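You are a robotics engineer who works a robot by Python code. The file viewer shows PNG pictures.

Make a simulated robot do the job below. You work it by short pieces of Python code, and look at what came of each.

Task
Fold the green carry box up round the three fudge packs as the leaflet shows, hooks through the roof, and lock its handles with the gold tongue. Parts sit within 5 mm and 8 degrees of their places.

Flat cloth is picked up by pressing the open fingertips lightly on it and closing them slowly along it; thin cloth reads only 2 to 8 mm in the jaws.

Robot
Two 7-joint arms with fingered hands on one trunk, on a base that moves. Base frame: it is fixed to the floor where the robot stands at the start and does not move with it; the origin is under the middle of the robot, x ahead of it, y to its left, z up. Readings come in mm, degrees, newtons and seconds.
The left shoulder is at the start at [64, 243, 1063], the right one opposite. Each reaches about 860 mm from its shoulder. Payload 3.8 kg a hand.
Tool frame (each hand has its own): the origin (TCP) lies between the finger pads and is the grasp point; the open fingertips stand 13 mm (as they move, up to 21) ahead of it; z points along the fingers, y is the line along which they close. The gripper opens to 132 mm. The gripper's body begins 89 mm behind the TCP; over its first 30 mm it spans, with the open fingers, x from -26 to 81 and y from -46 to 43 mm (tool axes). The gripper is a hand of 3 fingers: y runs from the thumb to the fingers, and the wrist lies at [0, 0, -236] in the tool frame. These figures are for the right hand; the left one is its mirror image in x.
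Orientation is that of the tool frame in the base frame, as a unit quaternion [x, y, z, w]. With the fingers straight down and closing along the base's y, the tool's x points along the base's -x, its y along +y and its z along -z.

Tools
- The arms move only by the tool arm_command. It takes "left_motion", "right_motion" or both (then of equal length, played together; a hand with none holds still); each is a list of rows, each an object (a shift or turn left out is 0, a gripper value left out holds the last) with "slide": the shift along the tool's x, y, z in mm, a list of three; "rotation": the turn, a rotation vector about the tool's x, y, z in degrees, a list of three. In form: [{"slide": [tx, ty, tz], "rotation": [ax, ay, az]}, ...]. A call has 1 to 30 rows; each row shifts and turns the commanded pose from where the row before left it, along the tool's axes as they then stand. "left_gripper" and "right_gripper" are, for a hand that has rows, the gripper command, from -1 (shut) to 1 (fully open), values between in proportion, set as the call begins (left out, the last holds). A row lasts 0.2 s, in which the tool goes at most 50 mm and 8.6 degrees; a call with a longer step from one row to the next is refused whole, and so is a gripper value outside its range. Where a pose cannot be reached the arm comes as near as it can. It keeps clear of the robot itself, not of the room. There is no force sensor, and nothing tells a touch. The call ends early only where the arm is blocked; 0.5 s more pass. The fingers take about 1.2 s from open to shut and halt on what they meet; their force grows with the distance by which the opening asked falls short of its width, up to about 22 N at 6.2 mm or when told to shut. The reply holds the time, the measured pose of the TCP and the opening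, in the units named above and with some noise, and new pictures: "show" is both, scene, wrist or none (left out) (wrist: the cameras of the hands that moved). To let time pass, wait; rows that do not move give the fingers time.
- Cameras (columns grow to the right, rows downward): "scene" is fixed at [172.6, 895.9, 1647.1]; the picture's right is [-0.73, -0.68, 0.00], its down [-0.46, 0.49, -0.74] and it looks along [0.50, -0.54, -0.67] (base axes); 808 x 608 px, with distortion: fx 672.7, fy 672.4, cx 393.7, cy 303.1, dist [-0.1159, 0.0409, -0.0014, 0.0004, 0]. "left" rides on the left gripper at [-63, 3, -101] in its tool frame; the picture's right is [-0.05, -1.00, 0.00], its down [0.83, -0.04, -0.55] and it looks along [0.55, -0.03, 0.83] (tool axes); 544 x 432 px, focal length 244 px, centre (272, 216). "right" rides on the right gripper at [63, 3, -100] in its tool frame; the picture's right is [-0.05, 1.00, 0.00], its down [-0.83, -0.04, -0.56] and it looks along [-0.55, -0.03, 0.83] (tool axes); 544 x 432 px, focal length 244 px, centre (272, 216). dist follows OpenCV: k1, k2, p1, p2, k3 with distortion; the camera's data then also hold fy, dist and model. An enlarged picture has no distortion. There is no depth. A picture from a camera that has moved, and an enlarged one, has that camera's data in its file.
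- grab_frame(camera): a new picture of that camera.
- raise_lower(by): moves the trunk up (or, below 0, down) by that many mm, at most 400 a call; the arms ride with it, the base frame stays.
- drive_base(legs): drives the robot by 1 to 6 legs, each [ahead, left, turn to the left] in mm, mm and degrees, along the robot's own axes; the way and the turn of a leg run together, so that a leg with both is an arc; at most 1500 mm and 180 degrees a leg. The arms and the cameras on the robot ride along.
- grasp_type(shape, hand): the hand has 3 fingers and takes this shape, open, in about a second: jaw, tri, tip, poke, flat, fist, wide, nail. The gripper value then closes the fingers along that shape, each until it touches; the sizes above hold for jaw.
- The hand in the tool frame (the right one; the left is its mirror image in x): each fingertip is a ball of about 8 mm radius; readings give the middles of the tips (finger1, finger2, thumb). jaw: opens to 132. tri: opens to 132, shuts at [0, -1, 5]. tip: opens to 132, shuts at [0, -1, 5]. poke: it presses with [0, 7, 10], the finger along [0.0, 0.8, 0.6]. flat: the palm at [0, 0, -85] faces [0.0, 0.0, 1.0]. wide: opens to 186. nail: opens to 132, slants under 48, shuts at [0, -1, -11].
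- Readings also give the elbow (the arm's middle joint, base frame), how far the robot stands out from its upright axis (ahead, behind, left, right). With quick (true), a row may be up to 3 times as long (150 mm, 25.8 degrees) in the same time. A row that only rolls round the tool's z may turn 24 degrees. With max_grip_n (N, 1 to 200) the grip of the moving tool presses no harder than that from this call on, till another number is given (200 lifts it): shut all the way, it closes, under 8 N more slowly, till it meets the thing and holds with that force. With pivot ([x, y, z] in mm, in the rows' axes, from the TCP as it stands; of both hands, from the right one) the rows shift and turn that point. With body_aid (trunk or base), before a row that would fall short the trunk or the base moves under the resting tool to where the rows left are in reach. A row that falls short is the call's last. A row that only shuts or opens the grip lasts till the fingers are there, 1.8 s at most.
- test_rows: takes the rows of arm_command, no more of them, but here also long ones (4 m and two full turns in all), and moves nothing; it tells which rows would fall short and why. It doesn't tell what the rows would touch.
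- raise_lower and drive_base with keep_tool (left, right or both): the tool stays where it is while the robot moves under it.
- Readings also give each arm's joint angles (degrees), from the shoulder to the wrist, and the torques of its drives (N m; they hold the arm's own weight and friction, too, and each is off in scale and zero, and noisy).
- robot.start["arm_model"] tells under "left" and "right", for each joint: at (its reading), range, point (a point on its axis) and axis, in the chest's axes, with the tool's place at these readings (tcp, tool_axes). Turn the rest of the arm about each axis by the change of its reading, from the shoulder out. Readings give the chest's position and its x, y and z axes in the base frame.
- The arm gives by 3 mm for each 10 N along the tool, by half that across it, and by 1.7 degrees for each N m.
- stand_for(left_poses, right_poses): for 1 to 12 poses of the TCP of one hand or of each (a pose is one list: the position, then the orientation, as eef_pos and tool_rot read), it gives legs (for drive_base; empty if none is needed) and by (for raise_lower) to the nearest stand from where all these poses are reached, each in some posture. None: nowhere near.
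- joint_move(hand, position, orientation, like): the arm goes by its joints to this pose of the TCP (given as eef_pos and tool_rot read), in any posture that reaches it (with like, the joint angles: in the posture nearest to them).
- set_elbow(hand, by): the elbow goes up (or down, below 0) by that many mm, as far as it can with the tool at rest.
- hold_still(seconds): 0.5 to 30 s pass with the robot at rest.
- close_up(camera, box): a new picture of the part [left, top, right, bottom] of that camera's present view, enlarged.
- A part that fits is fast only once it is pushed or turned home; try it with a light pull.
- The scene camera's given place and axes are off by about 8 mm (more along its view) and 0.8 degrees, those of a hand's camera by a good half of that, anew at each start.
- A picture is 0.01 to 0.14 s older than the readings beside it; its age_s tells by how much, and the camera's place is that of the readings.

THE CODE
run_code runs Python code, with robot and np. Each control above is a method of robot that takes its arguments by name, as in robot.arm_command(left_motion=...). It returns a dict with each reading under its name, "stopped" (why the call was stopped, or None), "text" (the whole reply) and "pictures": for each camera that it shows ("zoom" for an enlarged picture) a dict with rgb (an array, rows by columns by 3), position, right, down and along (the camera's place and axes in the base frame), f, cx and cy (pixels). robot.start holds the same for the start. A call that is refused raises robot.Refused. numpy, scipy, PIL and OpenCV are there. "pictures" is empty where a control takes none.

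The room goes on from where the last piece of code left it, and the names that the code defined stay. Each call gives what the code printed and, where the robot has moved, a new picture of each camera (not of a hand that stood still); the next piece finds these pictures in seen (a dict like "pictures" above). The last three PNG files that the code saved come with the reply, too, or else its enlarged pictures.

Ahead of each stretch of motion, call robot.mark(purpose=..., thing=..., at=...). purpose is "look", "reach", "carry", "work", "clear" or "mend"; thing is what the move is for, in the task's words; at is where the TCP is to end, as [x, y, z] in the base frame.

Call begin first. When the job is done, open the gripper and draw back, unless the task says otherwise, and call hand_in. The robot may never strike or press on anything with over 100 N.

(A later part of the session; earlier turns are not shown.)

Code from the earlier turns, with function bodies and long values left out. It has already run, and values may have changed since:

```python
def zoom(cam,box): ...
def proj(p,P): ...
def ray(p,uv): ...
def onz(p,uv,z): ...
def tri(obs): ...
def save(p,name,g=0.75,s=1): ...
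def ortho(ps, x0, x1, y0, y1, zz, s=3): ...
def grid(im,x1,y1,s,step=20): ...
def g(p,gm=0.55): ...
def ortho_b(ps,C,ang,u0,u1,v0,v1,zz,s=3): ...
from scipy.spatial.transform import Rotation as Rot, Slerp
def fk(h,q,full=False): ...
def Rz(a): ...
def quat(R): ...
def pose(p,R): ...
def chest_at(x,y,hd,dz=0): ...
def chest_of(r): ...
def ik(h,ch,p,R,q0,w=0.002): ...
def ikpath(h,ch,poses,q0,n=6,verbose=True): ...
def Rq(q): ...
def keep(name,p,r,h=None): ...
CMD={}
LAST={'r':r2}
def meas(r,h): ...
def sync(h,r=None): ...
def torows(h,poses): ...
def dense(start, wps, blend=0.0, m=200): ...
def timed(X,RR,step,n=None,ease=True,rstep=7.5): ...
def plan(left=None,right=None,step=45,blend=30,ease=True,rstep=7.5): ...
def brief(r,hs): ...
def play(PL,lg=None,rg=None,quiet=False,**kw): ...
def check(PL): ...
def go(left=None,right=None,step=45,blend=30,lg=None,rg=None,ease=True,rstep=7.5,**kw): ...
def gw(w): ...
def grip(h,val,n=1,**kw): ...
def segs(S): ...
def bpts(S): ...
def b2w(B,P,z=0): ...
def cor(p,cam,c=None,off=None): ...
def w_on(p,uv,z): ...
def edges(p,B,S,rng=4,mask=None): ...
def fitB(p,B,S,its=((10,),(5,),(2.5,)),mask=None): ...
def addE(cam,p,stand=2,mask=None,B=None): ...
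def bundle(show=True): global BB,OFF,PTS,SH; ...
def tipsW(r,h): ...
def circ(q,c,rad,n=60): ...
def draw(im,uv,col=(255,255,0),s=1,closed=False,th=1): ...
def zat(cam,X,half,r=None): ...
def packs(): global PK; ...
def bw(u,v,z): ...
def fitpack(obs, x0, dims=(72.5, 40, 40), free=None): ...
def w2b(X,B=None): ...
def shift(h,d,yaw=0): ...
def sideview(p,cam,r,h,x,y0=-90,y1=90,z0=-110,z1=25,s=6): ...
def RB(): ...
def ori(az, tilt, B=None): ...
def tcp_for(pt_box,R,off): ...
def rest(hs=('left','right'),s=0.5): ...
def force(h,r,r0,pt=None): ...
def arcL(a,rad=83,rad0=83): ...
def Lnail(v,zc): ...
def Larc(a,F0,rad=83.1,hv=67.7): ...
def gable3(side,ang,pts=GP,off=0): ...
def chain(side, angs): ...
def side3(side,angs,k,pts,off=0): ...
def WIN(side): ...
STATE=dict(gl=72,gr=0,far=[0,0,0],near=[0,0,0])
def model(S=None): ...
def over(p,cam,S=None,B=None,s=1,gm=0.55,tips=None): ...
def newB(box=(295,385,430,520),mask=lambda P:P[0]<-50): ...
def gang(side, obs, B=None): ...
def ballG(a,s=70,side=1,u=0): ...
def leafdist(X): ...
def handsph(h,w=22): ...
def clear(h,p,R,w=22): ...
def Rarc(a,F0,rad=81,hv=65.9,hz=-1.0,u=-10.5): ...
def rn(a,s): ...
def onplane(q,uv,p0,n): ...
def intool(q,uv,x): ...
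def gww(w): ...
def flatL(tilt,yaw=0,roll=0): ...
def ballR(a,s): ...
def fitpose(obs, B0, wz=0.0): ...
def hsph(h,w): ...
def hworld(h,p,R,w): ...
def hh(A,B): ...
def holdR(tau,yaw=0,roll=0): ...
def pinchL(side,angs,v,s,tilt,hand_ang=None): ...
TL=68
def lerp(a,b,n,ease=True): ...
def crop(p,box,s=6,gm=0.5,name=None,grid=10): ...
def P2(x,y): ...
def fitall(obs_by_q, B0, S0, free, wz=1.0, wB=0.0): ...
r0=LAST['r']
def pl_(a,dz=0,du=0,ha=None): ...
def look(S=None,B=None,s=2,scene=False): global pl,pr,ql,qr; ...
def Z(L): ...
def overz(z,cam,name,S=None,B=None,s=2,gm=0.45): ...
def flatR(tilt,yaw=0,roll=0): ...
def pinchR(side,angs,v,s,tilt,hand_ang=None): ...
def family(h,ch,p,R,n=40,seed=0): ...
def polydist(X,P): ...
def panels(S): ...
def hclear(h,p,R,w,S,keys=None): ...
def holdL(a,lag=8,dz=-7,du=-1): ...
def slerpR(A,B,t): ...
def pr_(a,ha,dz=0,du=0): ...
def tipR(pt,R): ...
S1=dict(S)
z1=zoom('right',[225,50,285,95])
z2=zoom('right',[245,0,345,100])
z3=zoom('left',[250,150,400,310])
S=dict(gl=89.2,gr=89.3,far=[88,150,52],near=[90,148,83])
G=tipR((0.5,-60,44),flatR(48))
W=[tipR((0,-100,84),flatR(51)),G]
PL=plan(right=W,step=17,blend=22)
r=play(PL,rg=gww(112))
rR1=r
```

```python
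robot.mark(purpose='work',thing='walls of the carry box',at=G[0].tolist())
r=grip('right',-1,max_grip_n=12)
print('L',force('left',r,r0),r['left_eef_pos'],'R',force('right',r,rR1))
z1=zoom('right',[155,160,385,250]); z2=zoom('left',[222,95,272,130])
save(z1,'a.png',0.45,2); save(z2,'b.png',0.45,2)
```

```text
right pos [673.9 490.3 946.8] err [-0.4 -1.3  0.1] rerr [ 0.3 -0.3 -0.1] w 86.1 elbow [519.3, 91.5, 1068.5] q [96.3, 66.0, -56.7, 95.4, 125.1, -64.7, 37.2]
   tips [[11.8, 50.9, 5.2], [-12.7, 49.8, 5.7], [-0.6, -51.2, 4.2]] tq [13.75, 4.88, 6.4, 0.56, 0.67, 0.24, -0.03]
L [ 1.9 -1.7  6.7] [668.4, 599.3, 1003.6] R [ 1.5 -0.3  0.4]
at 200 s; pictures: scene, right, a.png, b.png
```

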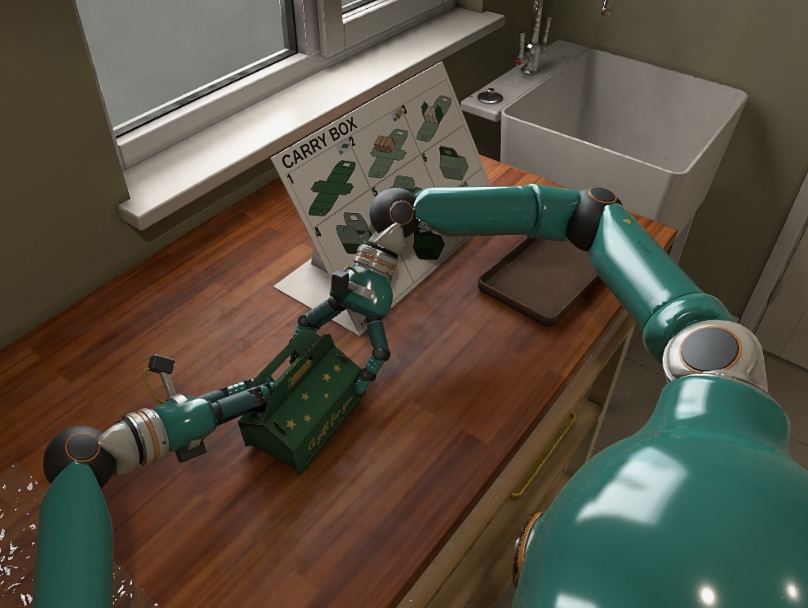

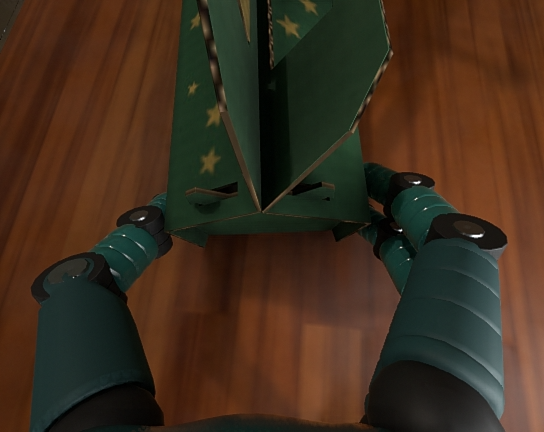

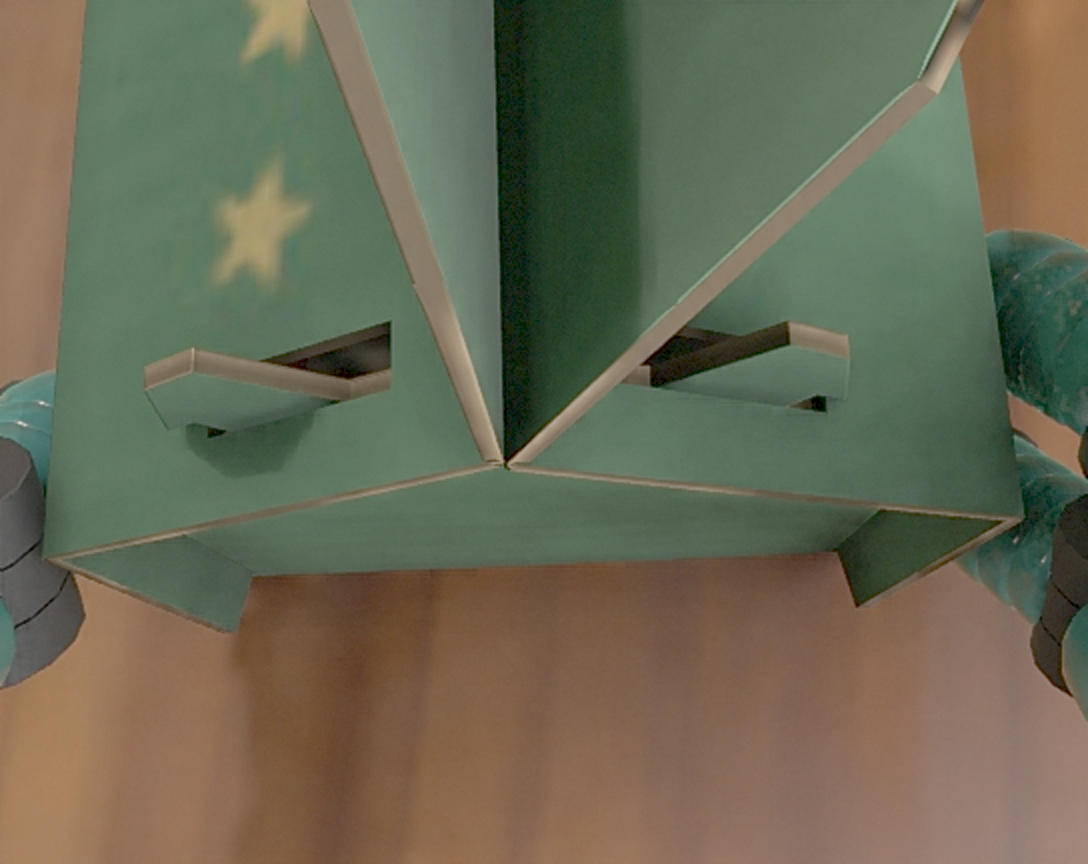

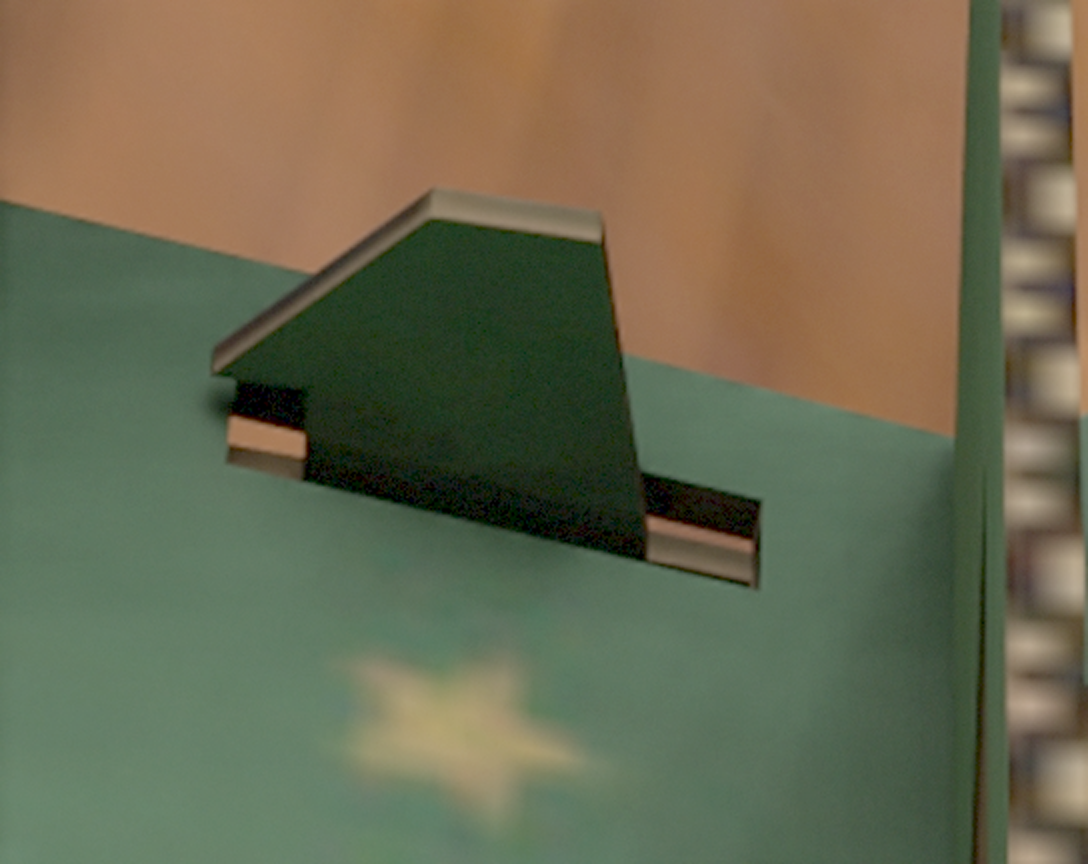

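```python
def tipL(pt,R): return (bw(*pt)-R@np.array([0,0,4.5]),R)
p,R=meas(r,'left'); print('left pinch',w2b(p+R@[0,0,4.5]))
W=[tipL((11,38.5,107.5),flatL(TL,0,36))]
robot.mark(purpose='work',thing='far roof of the carry box',at=W[-1][0].tolist())
r=go(left=W,step=3,rstep=2)
print('L',force('left',r,r0),w2b(meas(r,'left')[0]),'R',force('right',r,rR1),r['right_gripper_width'])
z1=zoom('right',[155,160,385,250]); z2=zoom('left',[212,95,282,140])
save(z1,'a.png',0.45,2); save(z2,'b.png',0.45,2)
```

```text
left pinch [ 16.4  39.  102.7]
left pos [ 662.8  599.  1008.1] err [-0.1  1.4 -0.5] rerr [ 0.   0.2 -0.3] w 0.2 elbow [423.7, 983.2, 1022.1] q [82.9, 65.6, -41.6, 94.2, 141.9, -59.8, 64.5]
   tips [[-12.8, 5.5, 5.4], [11.4, 6.7, 3.3], [0.2, -6.6, 2.5]] tq [14.18, 7.7, 8.68, 1.52, 1.37, 0.44, -0.04]
L [ 0.9 -3.  -2.2] [ 12.2  44.  108.4] R [-1.4 -0.8  1.6] 84.6
at 201 s; pictures: scene, left, a.png, b.png
```

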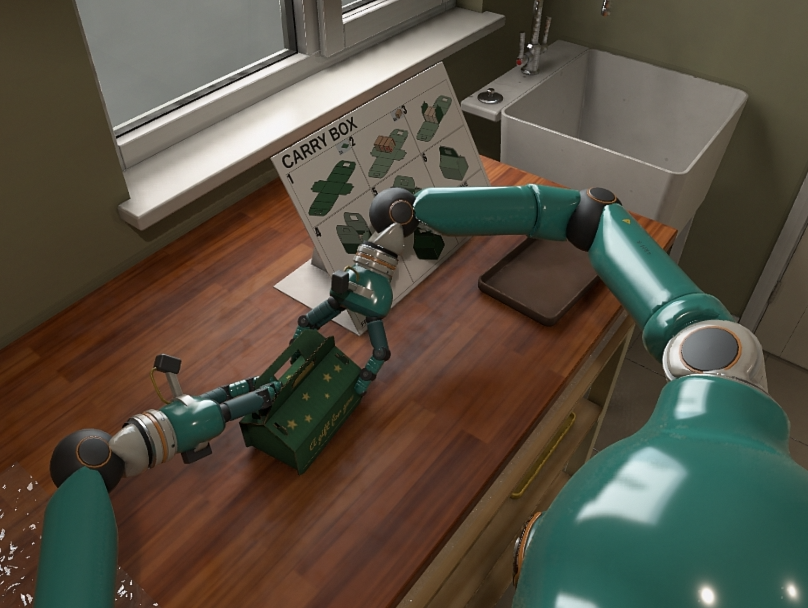

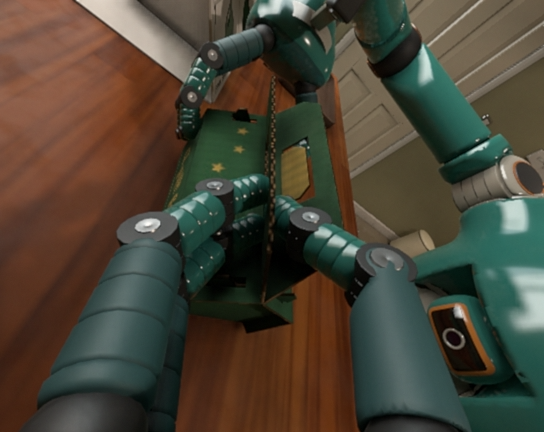

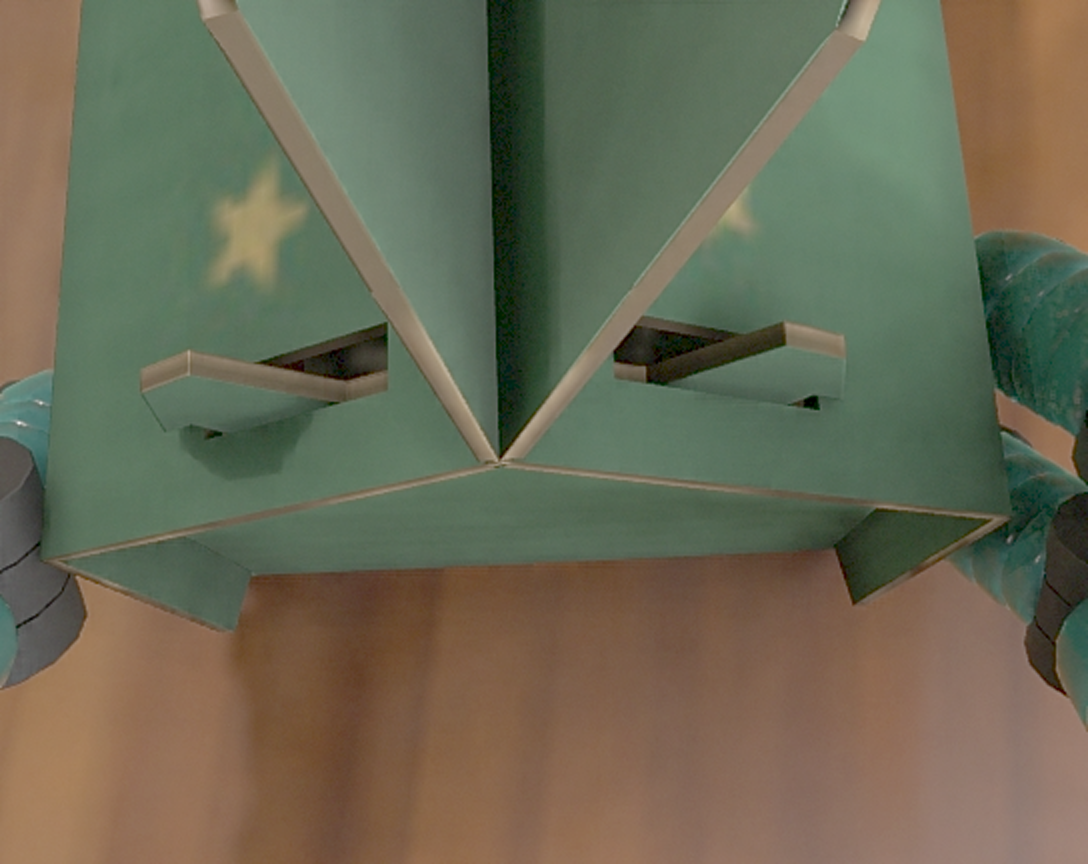

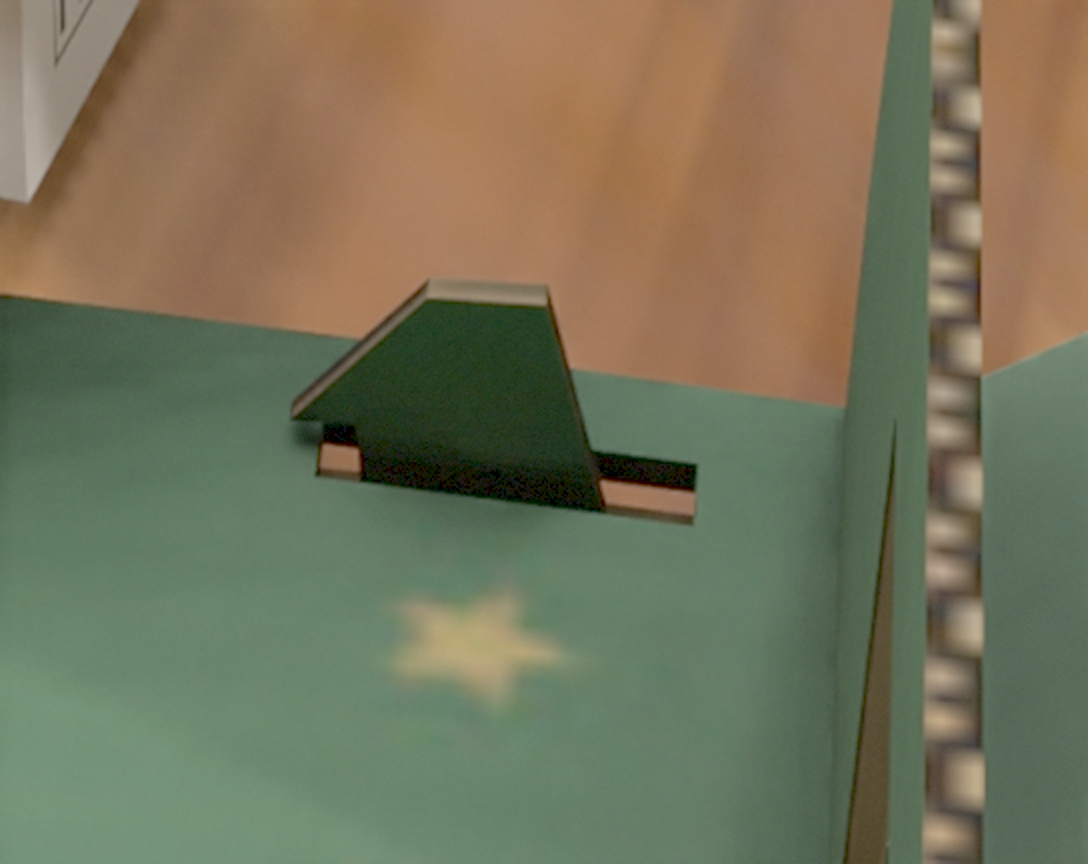

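```python
W=[tipL((14,54,112),flatL(TL,0,28)),tipL((14,74,118),flatL(TL,0,16)),tipL((6,98,120),flatL(TL,0,4))]
PL=plan(left=W,step=12,blend=12)
S1=dict(S); S1['far']=[89,149,70]; S1['near']=[90,149,70]
print([hclear('left',p,R,14,S1,['farH','nearH','gl']) for p,R in PL['left']])
robot.mark(purpose='clear',thing='far handle of the carry box',at=W[-1][0].tolist())
r=play(PL,lg=gw(14))
print('R',force('right',r,rR1),r['right_gripper_width'],r['right_eef_pos'])
STATE.update(far=[90,147,90],near=[90,147,90]); look()
z1=zoom('right',[155,160,385,250]); save(z1,'a.png',0.45,2)
```

```text
[{'gl': (2.6, 9), 'farH': (3.6, 44), 'nearH': (-3.7, 39)}, {'gl': (3.4, 12), 'farH': (3.3, 44), 'nearH': (-0.9, 41)}, {'gl': (5.7, 14), 'farH': (4.4, 44), 'nearH': (0.8, 43)}, {'gl': (12.6, 14), 'farH': (8.9, 44), 'nearH': (5.0, 44)}, {'gl': (20.8, 14), 'farH': (14.0, 29), 'nearH': (12.3, 44)}, {'gl': (27.5, 14), 'farH': (19.0, 29), 'nearH': (18.9, 44)}, {'gl': (30.5, 14), 'farH': (21.6, 29), 'nearH': (21.9, 44)}]
left pos [ 643.   652.7 1023. ] err [-1.5 -1.8  1.6] rerr [ 0.1  0.3 -0. ] w 12.9 elbow [360.8, 1030.5, 1038.9] q [72.2, 77.4, -29.4, 106.9, 135.1, -53.7, 44.1]
   tips [[-11.4, 14.4, 4.7], [11.8, 13.8, 4.4], [0.0, -16.0, 4.4]] tq [10.98, 8.3, 6.98, 0.49, 0.5, 0.57, -0.02]
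R [-0.4  0.4  1.4] 84.3 [673.5, 490.6, 946.8]
at 203 s; pictures: scene, left, r.png, l.png, a.png
```

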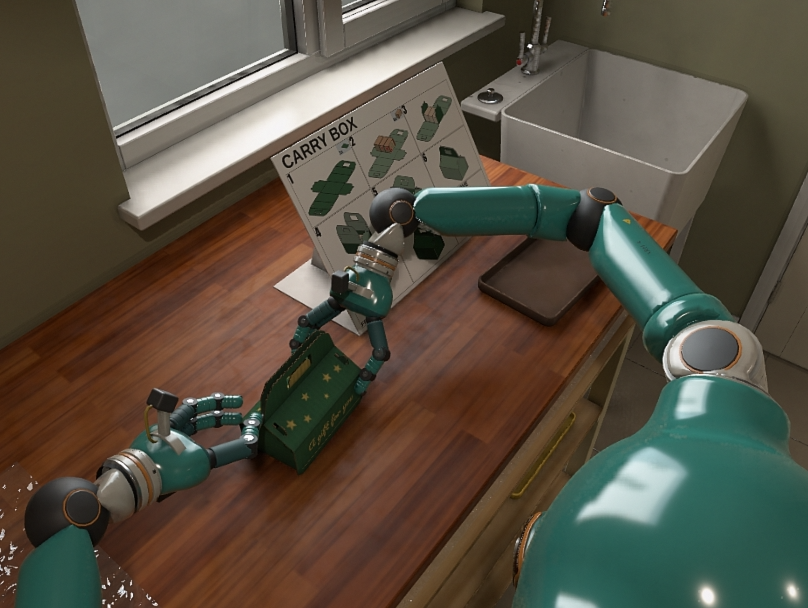

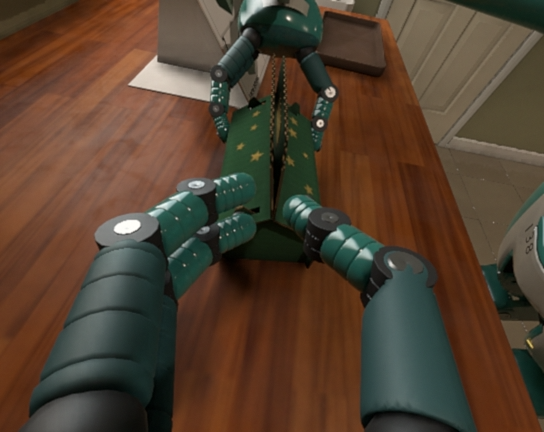

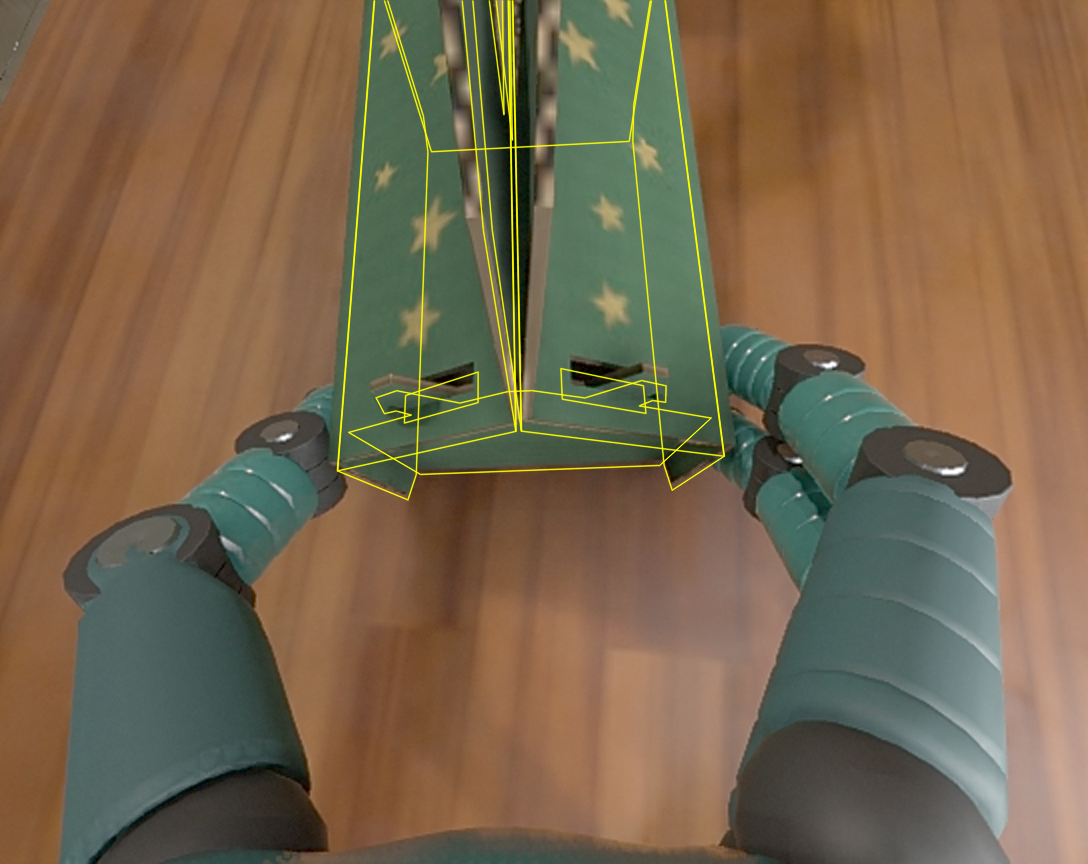

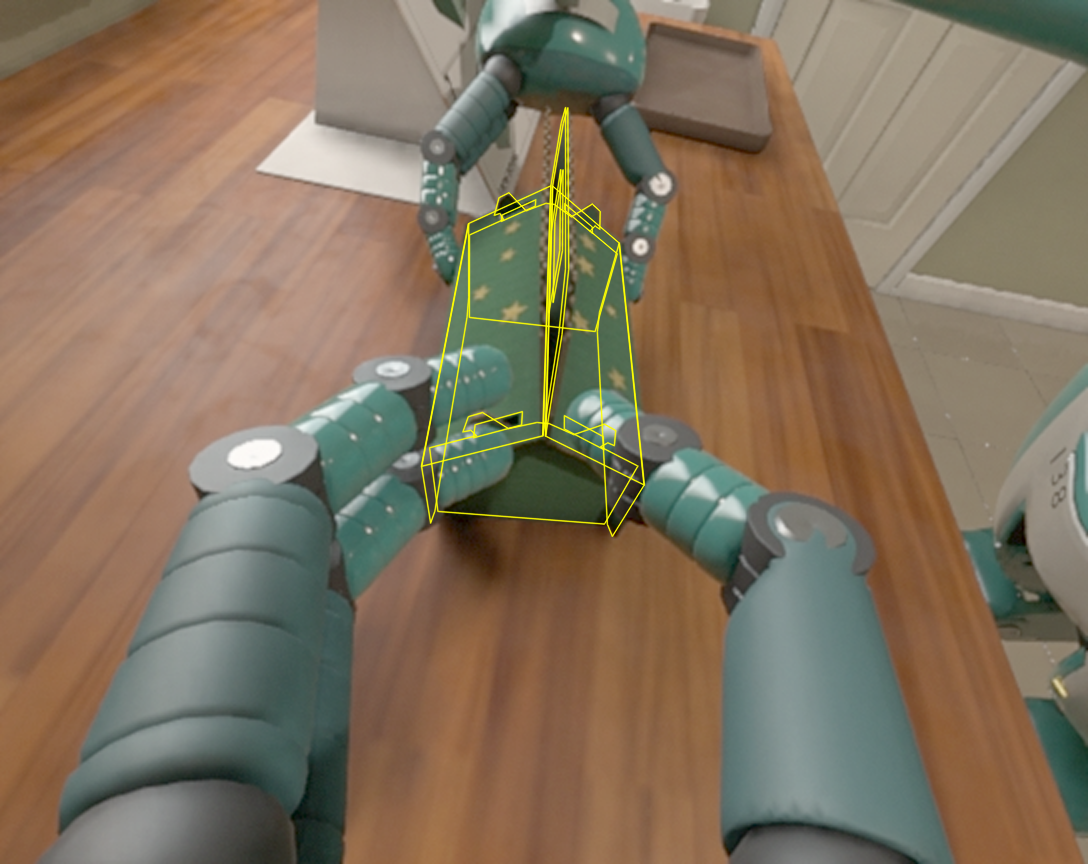

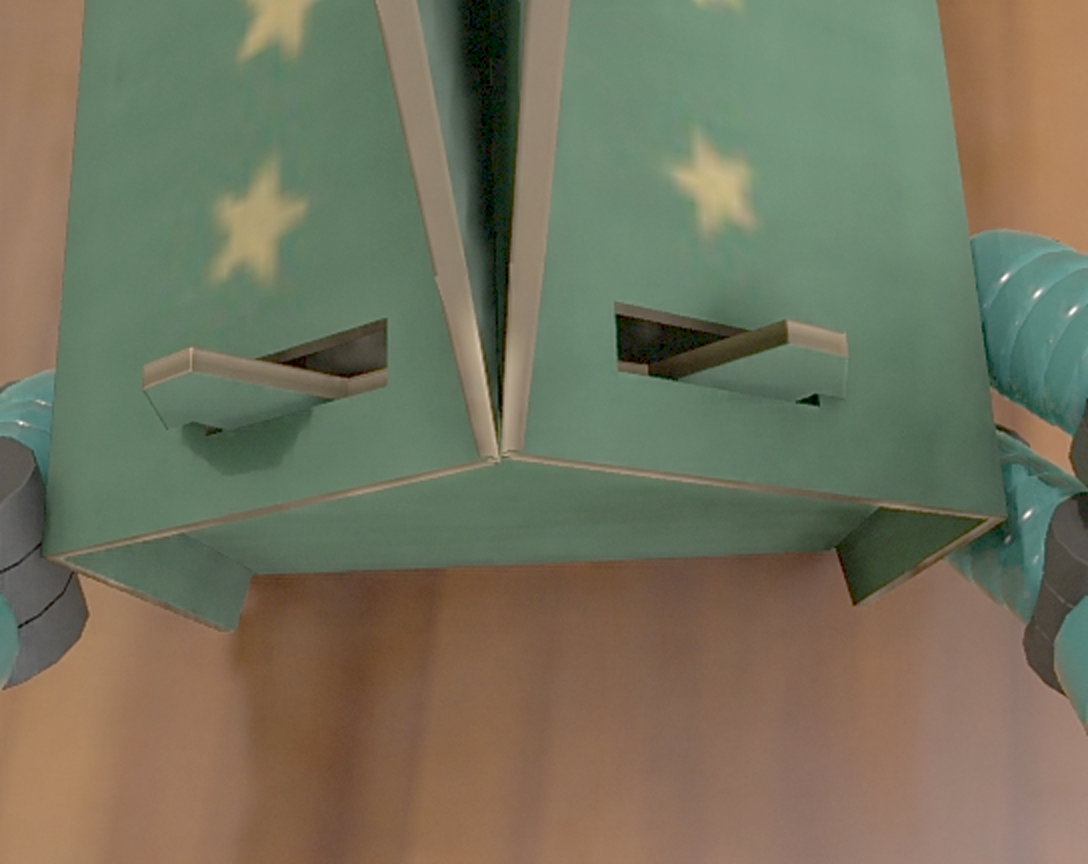

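```python
HL=tipL((-1.0,46,112),flatL(TL,0,-1))
PL=plan(left=[tipL((0,84,120),flatL(TL,0,1)),HL],step=14,blend=12)
S1=dict(S); S1['far']=[89,147,82]; S1['near']=[90,147,87]
print([hclear('left',p,R,min(38,14+i*16),S1,['farH','nearH','gl']) for i,(p,R) in enumerate(PL['left'])], hh(hworld('left',*HL,38),hworld('right',*CMD['right'],85)))
robot.mark(purpose='reach',thing='both handles of the carry box',at=HL[0].tolist())
r=play(PL,lg=gw(38),quiet=True); rL1=r
robot.mark(purpose='work',thing='both handles of the carry box',at=HL[0].tolist())
r=grip('left',-1,max_grip_n=14)
print('L',force('left',r,rL1),w2b(meas(r,'left')[0]))
look()
z1=zoom('right',[155,160,385,250]); save(z1,'a.png',0.45,2)
```

```text
[{'gl': (26.5, 14), 'farH': (17.4, 29), 'nearH': (17.7, 44)}, {'gl': (18.2, 14), 'farH': (12.8, 29), 'nearH': (16.3, 44)}, {'gl': (12.5, 14), 'farH': (11.5, 29), 'nearH': (17.3, 44)}, {'gl': (11.7, 14), 'farH': (10.7, 29), 'nearH': (17.6, 44)}, {'gl': (14.4, 13), 'farH': (10.6, 29), 'nearH': (18.0, 44)}, {'gl': (15.9, 12), 'farH': (10.6, 29), 'nearH': (18.1, 44)}] (np.float64(99.5), 14, 14)
left pos [ 647.6  600.5 1014.6] err [-1.  -1.7  1.2] rerr [-0.1  0.2 -0. ] w 0.1 elbow [387.3, 1013.7, 1033.9] q [78.0, 73.3, -36.3, 111.4, 125.9, -45.3, 48.5]
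   tips [[-12.3, 9.3, 4.6], [12.0, 10.1, 5.3], [0.3, -5.5, 4.4]] tq [11.34, 8.08, 7.22, 0.75, 0.39, 0.71, -0.06]
L [ 0.7 -0.9 -0.3] [ -2.4  48.7 114.9]
at 207 s; pictures: scene, left, r.png, l.png, a.png
```

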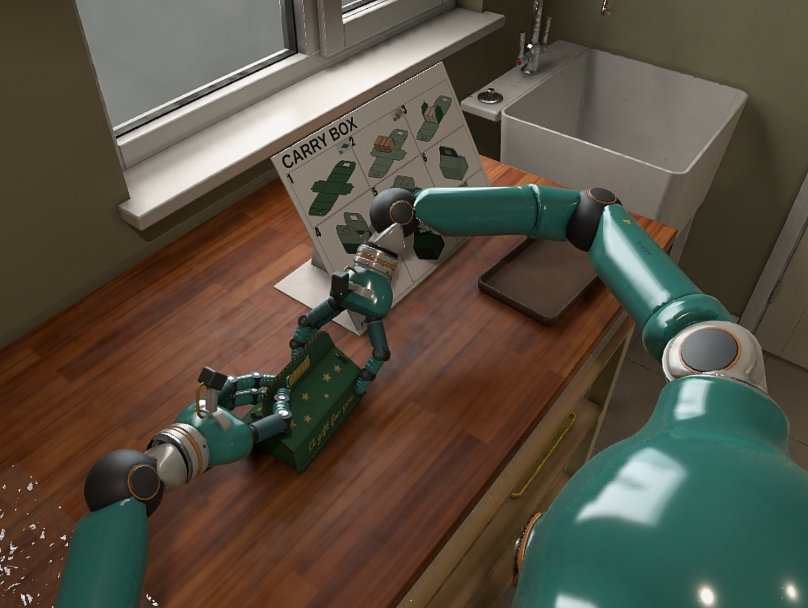

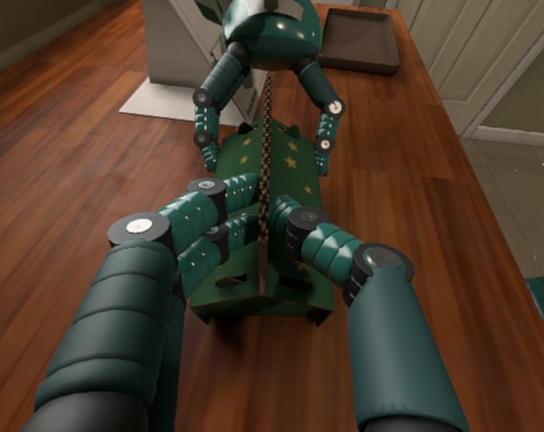

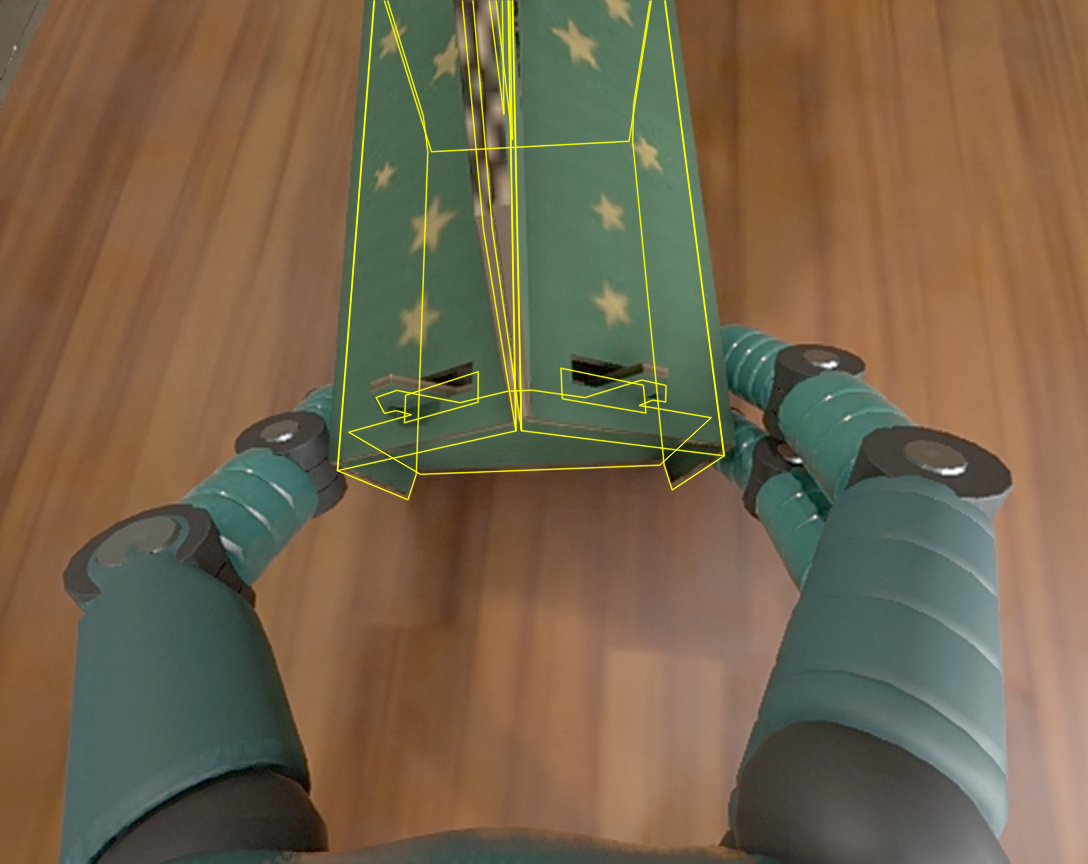

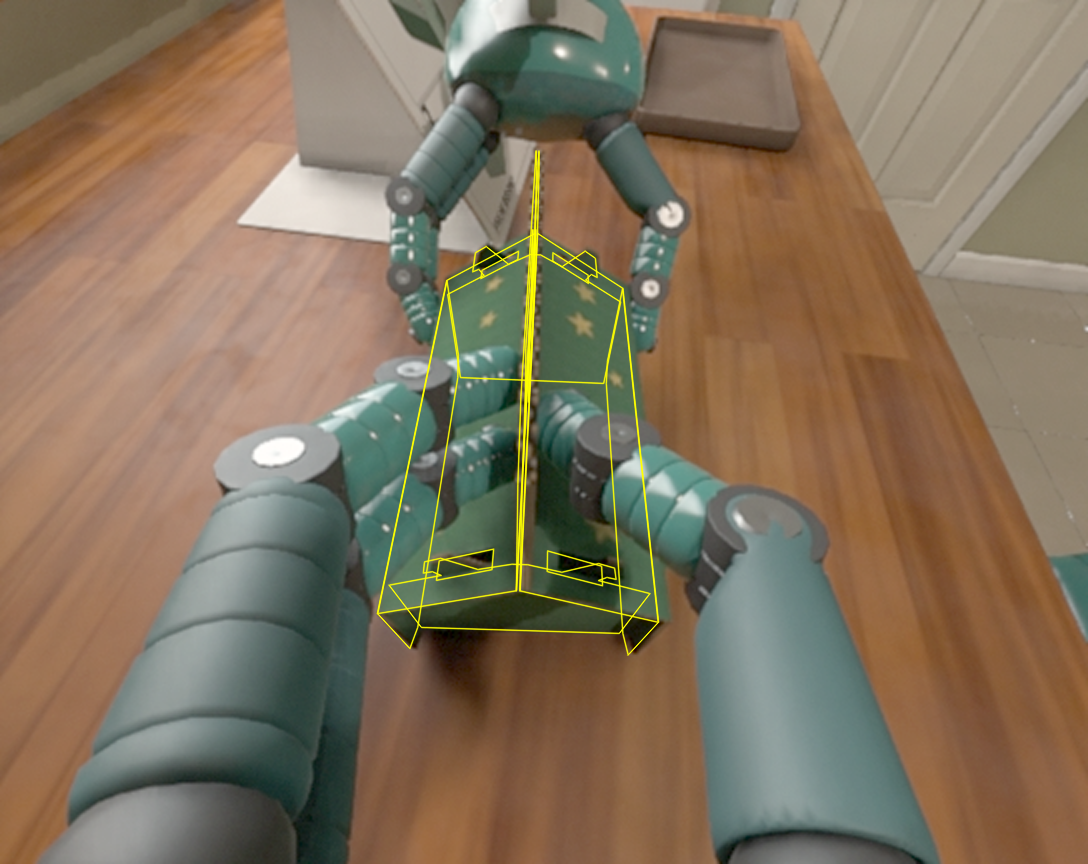

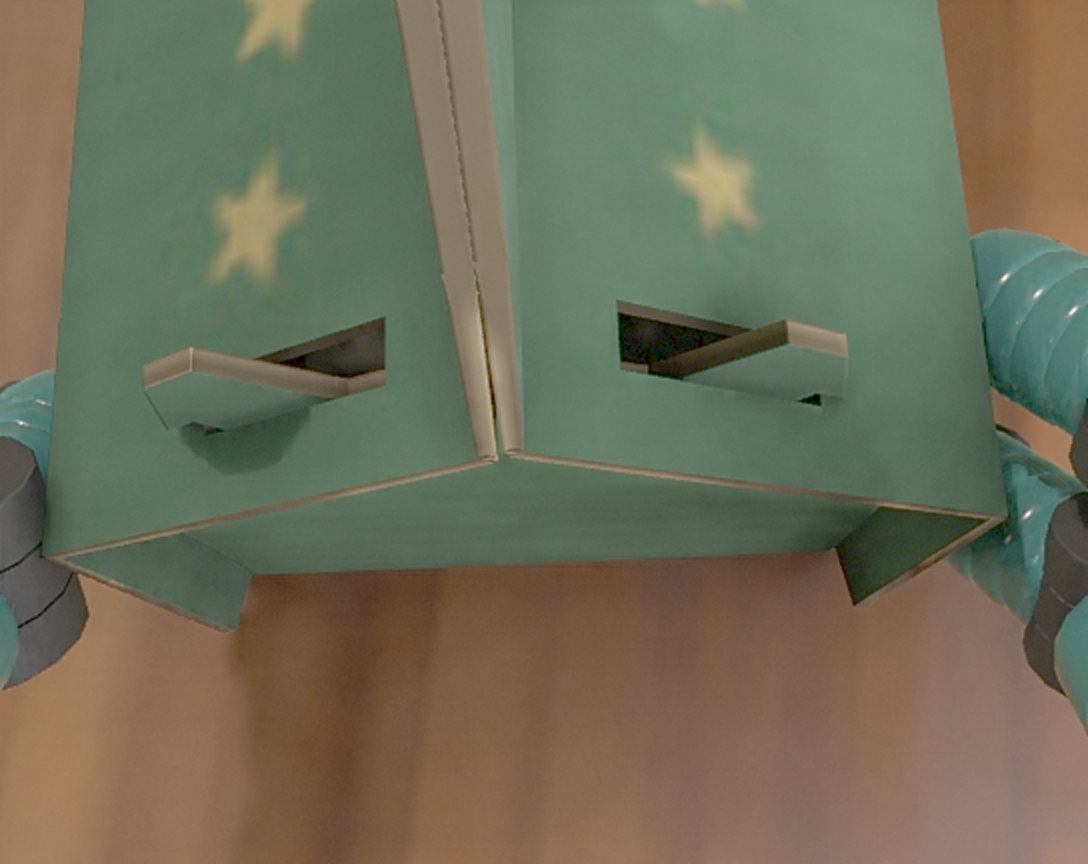

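```python
BB=np.array([659.5,554.3,899.7,12.8]); STATE.update(gl=89,gr=89,far=[89.5,147,90],near=[90,147.5,90]); r=LAST['r']; ch=chest_of(r)
def topR(lean,tilt=0):
    # lean: hand leans toward the robot (fingers point away); tilt: hand leans to the right
    return RB()@Rot.from_euler('y',-lean,degrees=True).as_matrix()@RB().T@flatR(tilt)
WT=50; TH=np.array([0,-34.3,4.0]); FG=np.array([0,33.4,5.0])
def at(pt,R,off): return (bw(*pt)-R@off,R)
Lh=hworld('left',*meas(r,'left'),2)
for tl in (0,12):
    Rp=topR(40,tl); Ro=topR(8,tl)
    print('tilt',tl,'thumb dir',np.round(RB().T@Rp@np.array([0,0.37,0.93]),2))
    poses=[tipR((-6,-62,118),topR(14,32)),at((-24,-3,122),Rp,TH),at((7,-3,106),Rp,TH),at((12,-3,118),Ro,FG),at((14,-3,96),Ro,FG)]
    ikpath('right',ch,poses,r['right_joint angles'])
    for P,w in zip(poses,(104,50,50,50,50)): print('  ',hh(Lh,hworld('right',*P,w)),hclear('right',*P,w,STATE,['farH','nearH','farR','nearR']),clear('right',*P,w))
```

```text
tilt 0 thumb dir [ 0.9 -0.  -0.5]
right [ 667.   490.  1021.4] q [113.  69. -59. 105. 111. -70.  52.] err 0.0 max 0.0 elbow [ 519.   99. 1136.]
right [ 659.9  551.3 1046.8] q [135.  50. -74. 116.  75. -90.  89.] err 0.0 max 0.0 elbow [ 545.  221. 1212.]
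right [ 690.1  558.2 1030.8] q [132.  48. -75. 111.  72. -87.  85.] err 0.0 max 0.0 elbow [ 551.  226. 1199.]
right [ 638.9  546.6 1018. ] q [131.  44. -70.  93. 101. -97.  72.] err 0.0 max 0.0 elbow [ 557.  251. 1191.]
right [640.9 547.  996. ] q [129.  44. -71.  94. 100. -96.  72.] err 0.0 max 0.0 elbow [ 561.  249. 1181.]
   (np.float64(85.3), 29, 14) {'farR': (53.3, 29), 'farH': (41.9, 14), 'nearR': (40.2, 44), 'nearH': (43.2, 14)} 106.2
   (np.float64(32.5), 44, 44) {'farR': (33.7, 44), 'farH': (15.7, 44), 'nearR': (33.3, 44), 'nearH': (14.4, 44)} 188.9
   (np.float64(27.0), 29, 41) {'farR': (10.7, 44), 'farH': (-8.1, 43), 'nearR': (11.5, 44), 'nearH': (-8.9, 42)} 176.9
   (np.float64(14.0), 29, 13) {'farR': (24.2, 29), 'farH': (2.3, 29), 'nearR': (25.0, 29), 'nearH': (3.5, 29)} 180.9
   (np.float64(16.0), 29, 8) {'farR': (5.9, 29), 'farH': (4.3, 29), 'nearR': (8.4, 29), 'nearH': (5.5, 29)} 175.2
tilt 12 thumb dir [ 0.9  0.2 -0.5]
right [ 667.   490.  1021.4] q [113.  69. -59. 105. 111. -70.  52.] err 0.0 max 0.0 elbow [ 519.   99. 1136.]
right [ 660.1  550.5 1046.7] q [128.  57. -68. 120.  75. -79.  83.] err 0.0 max 0.0 elbow [ 542.  173. 1188.]
right [ 690.3  557.4 1030.7] q [126.  56. -70. 115.  72. -76.  80.] err 0.0 max 0.0 elbow [ 548.  179. 1175.]
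right [ 639.2  545.5 1017.9] q [126.  50. -66.  97. 104. -89.  69.] err 0.0 max 0.0 elbow [ 556.  207. 1173.]
right [641.1 546.  995.9] q [124.  50. -67.  99. 102. -87.  70.] err 0.0 max 0.0 elbow [ 559.  205. 1162.]
   (np.float64(85.3), 29, 14) {'farR': (53.3, 29), 'farH': (41.9, 14), 'nearR': (40.2, 44), 'nearH': (43.2, 14)} 106.2
   (np.float64(32.5), 44, 44) {'farR': (33.7, 44), 'farH': (15.7, 44), 'nearR': (33.3, 44), 'nearH': (14.4, 44)} 188.2
   (np.float64(28.6), 29, 43) {'farR': (10.7, 44), 'farH': (-8.0, 43), 'nearR': (11.5, 44), 'nearH': (-9.1, 42)} 174.7
   (np.float64(14.3), 29, 14) {'farR': (22.0, 29), 'farH': (2.0, 14), 'nearR': (22.8, 29), 'nearH': (3.2, 14)} 177.1
   (np.float64(19.9), 29, 11) {'farR': (4.1, 29), 'farH': (4.0, 14), 'nearR': (7.5, 29), 'nearH': (5.2, 14)} 171.3
at 207 s; pictures: none, as the robot has not moved
```

```python
Rp=topR(40,5)
pre=at((-24,-3,123),Rp,TH)
W1=[tipR((0,-68,62),flatR(46)),tipR((-4,-66,108),topR(8,36))]
PL=plan(right=W1,step=24,blend=15); PL['right']=[CMD['right']]+PL['right']
print([min(v[0] for v in hclear('right',p,R,104,STATE).values()) for p,R in PL['right']])
robot.mark(purpose='clear',thing='walls of the carry box',at=W1[-1][0].tolist())
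r=play(PL,rg=gww(106),max_grip_n=200,quiet=True)
PL=plan(right=[tipR((-4,-40,140),topR(26,20)),pre],step=30,blend=25)
print([min(v[0] for v in hclear('right',p,R,max(50,106-26*i),STATE).values()) for i,(p,R) in enumerate(PL['right'])]); t=check(PL)
if 'every row' in t:
    robot.mark(purpose='reach',thing='gold tongue',at=pre[0].tolist())
    r=play(PL,rg=gww(WT)); rR2=r; print(w2b(tipsW(r,'right')),'L',force('left',r,rL1))
    look()
```

```text
[8.4, 8.4, 19.3, 32.7]
[35.0, 30.6, 21.0, 22.4, 22.0, 18.3, 15.6, 14.4]
8 rows: every row is in reach
right fingertips at the last pose, as now bent (base frame): [[706.0, 572.0, 1084.0], [712.0, 549.0, 1081.0], [616.0, 540.0, 1005.0]]
right pos [ 661.5  551.7 1047.4] err [ 1.5  0.7 -0.4] rerr [-0.  -0.2 -0.2] w 48.2 elbow [542.5, 202.0, 1210.0] q [132.4, 52.8, -72.6, 117.5, 74.4, -84.5, 87.2]
   tips [[11.7, 32.9, 5.0], [-12.4, 33.3, 4.5], [-0.2, -34.1, 3.8]] tq [13.02, 2.95, 5.34, -2.28, -0.53, 0.19, 0.05]
[[ 29.1   9.  165.9]
 [ 30.4 -15.  164.9]
 [-22.2  -2.8 122.8]] L [0.1 0.6 0. ]
at 211 s; pictures: scene, right, r.png, l.png
```

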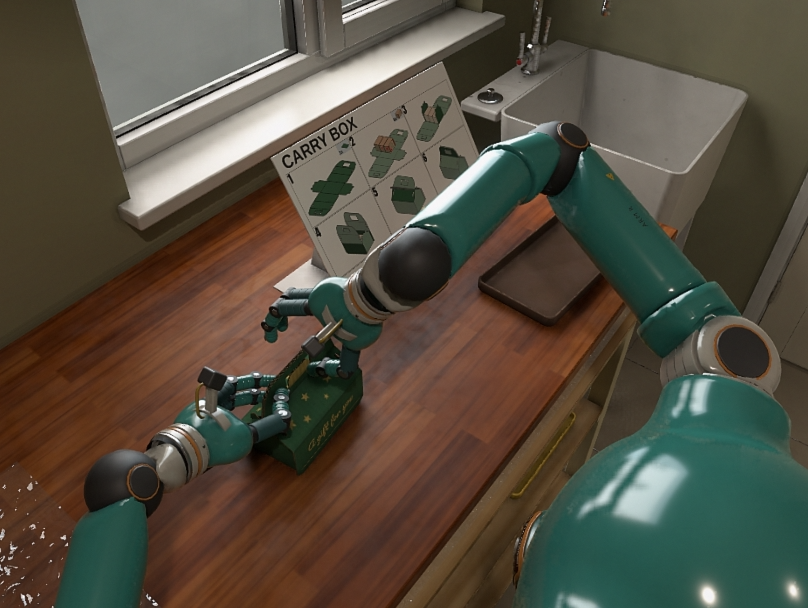

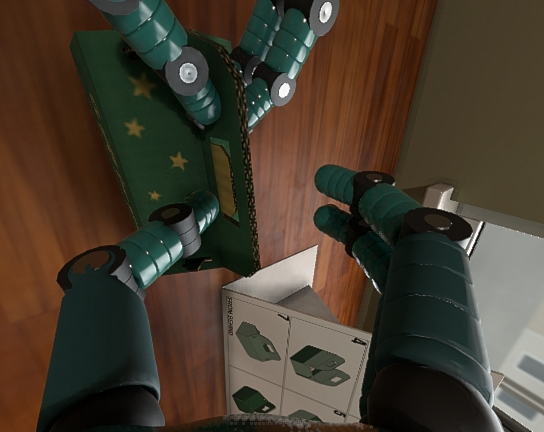

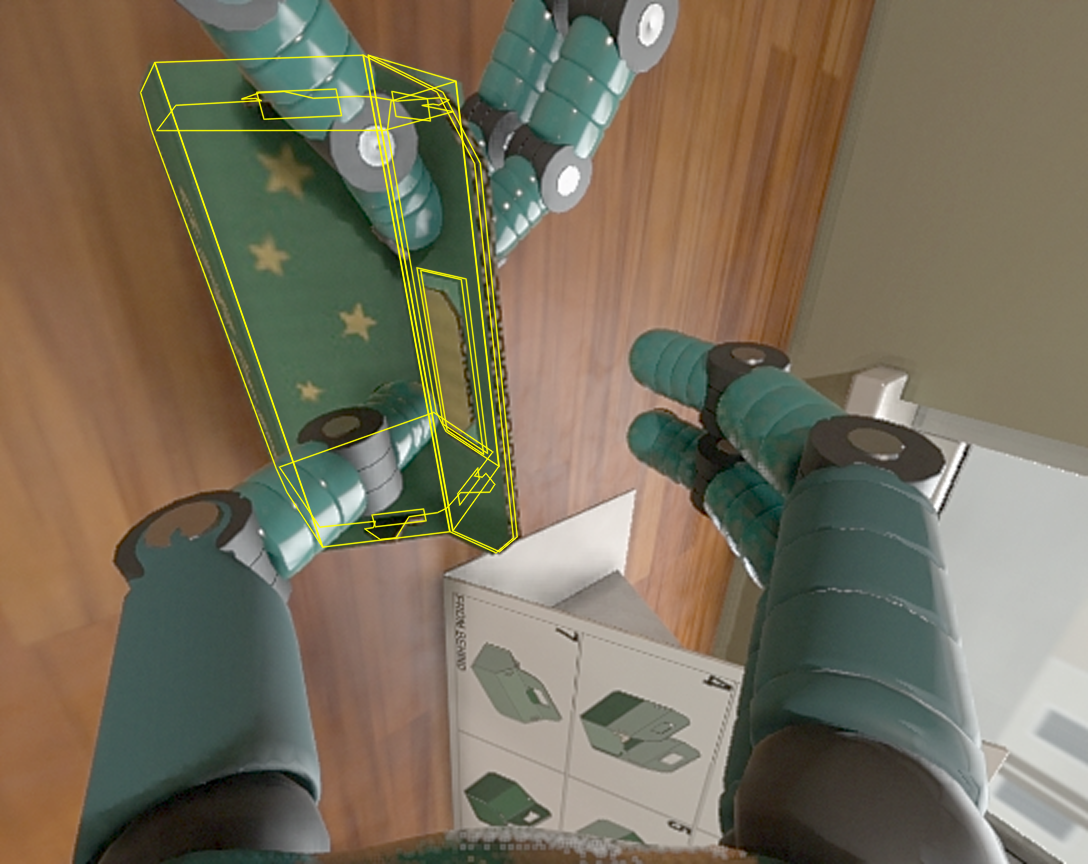

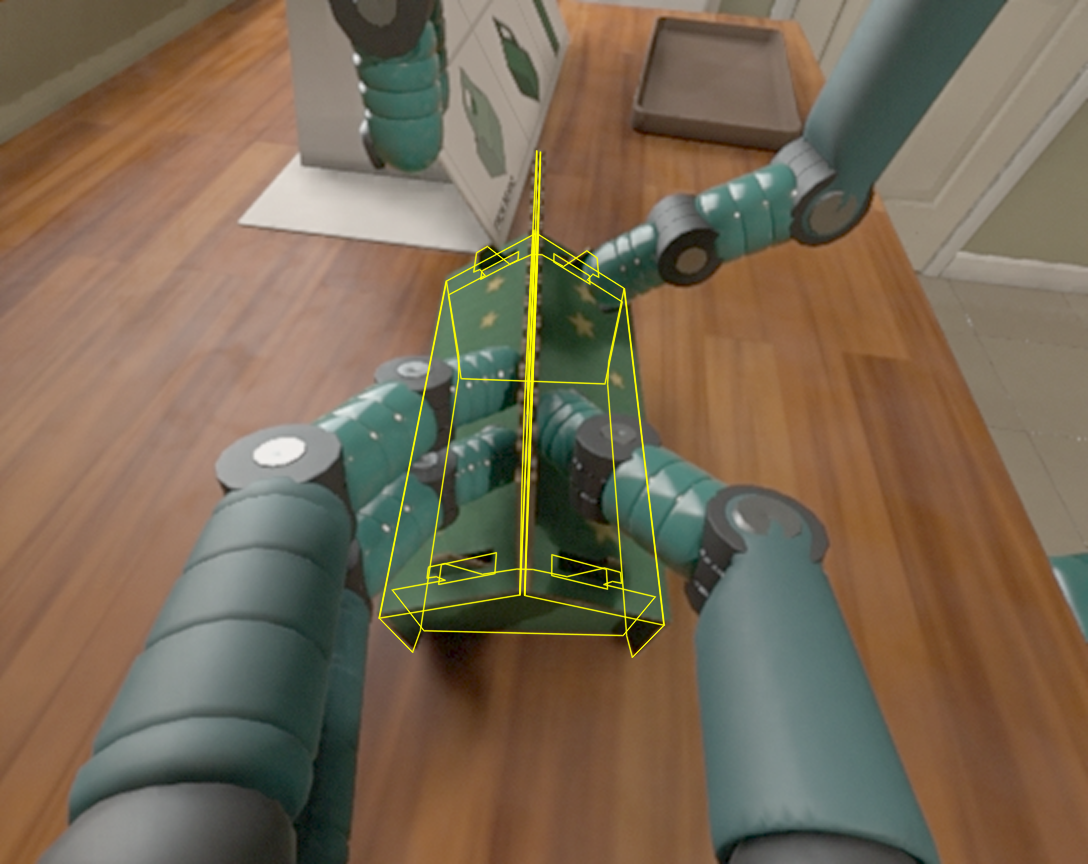

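```python
end=at((6.5,-3,106),Rp,TH)
robot.mark(purpose='work',thing='gold tongue',at=end[0].tolist())
r=go(right=[end],step=6); print(w2b(tipsW(r,'right')),'R',force('right',r,rR2,TH),'L',force('left',r,rL1))
z1=zoom('left',[215,120,335,215]); z2=zoom('right',[170,120,300,260])
save(z1,'a.png',0.45,2); save(z2,'b.png',0.45,2)
```

```text
right pos [ 685.7  555.9 1034.9] err [-4.  -1.8  4.1] rerr [-0.1  0.4  0. ] w 49.8 elbow [548.5, 205.8, 1200.9] q [130.1, 51.6, -73.6, 113.0, 72.2, -82.1, 83.6]
   tips [[11.7, 32.9, 5.0], [-12.4, 33.3, 4.5], [-0.2, -34.1, 3.8]] tq [10.76, 3.3, 4.06, -4.21, -0.97, 0.53, 0.05]
[[ 53.8   7.8 153.1]
 [ 55.1 -16.2 152.1]
 [  2.   -4.1 110.5]] R [-6.6 -1.5  4.8] L [ 4.8 -0.3 -1.3]
at 213 s; pictures: scene, right, a.png, b.png
```

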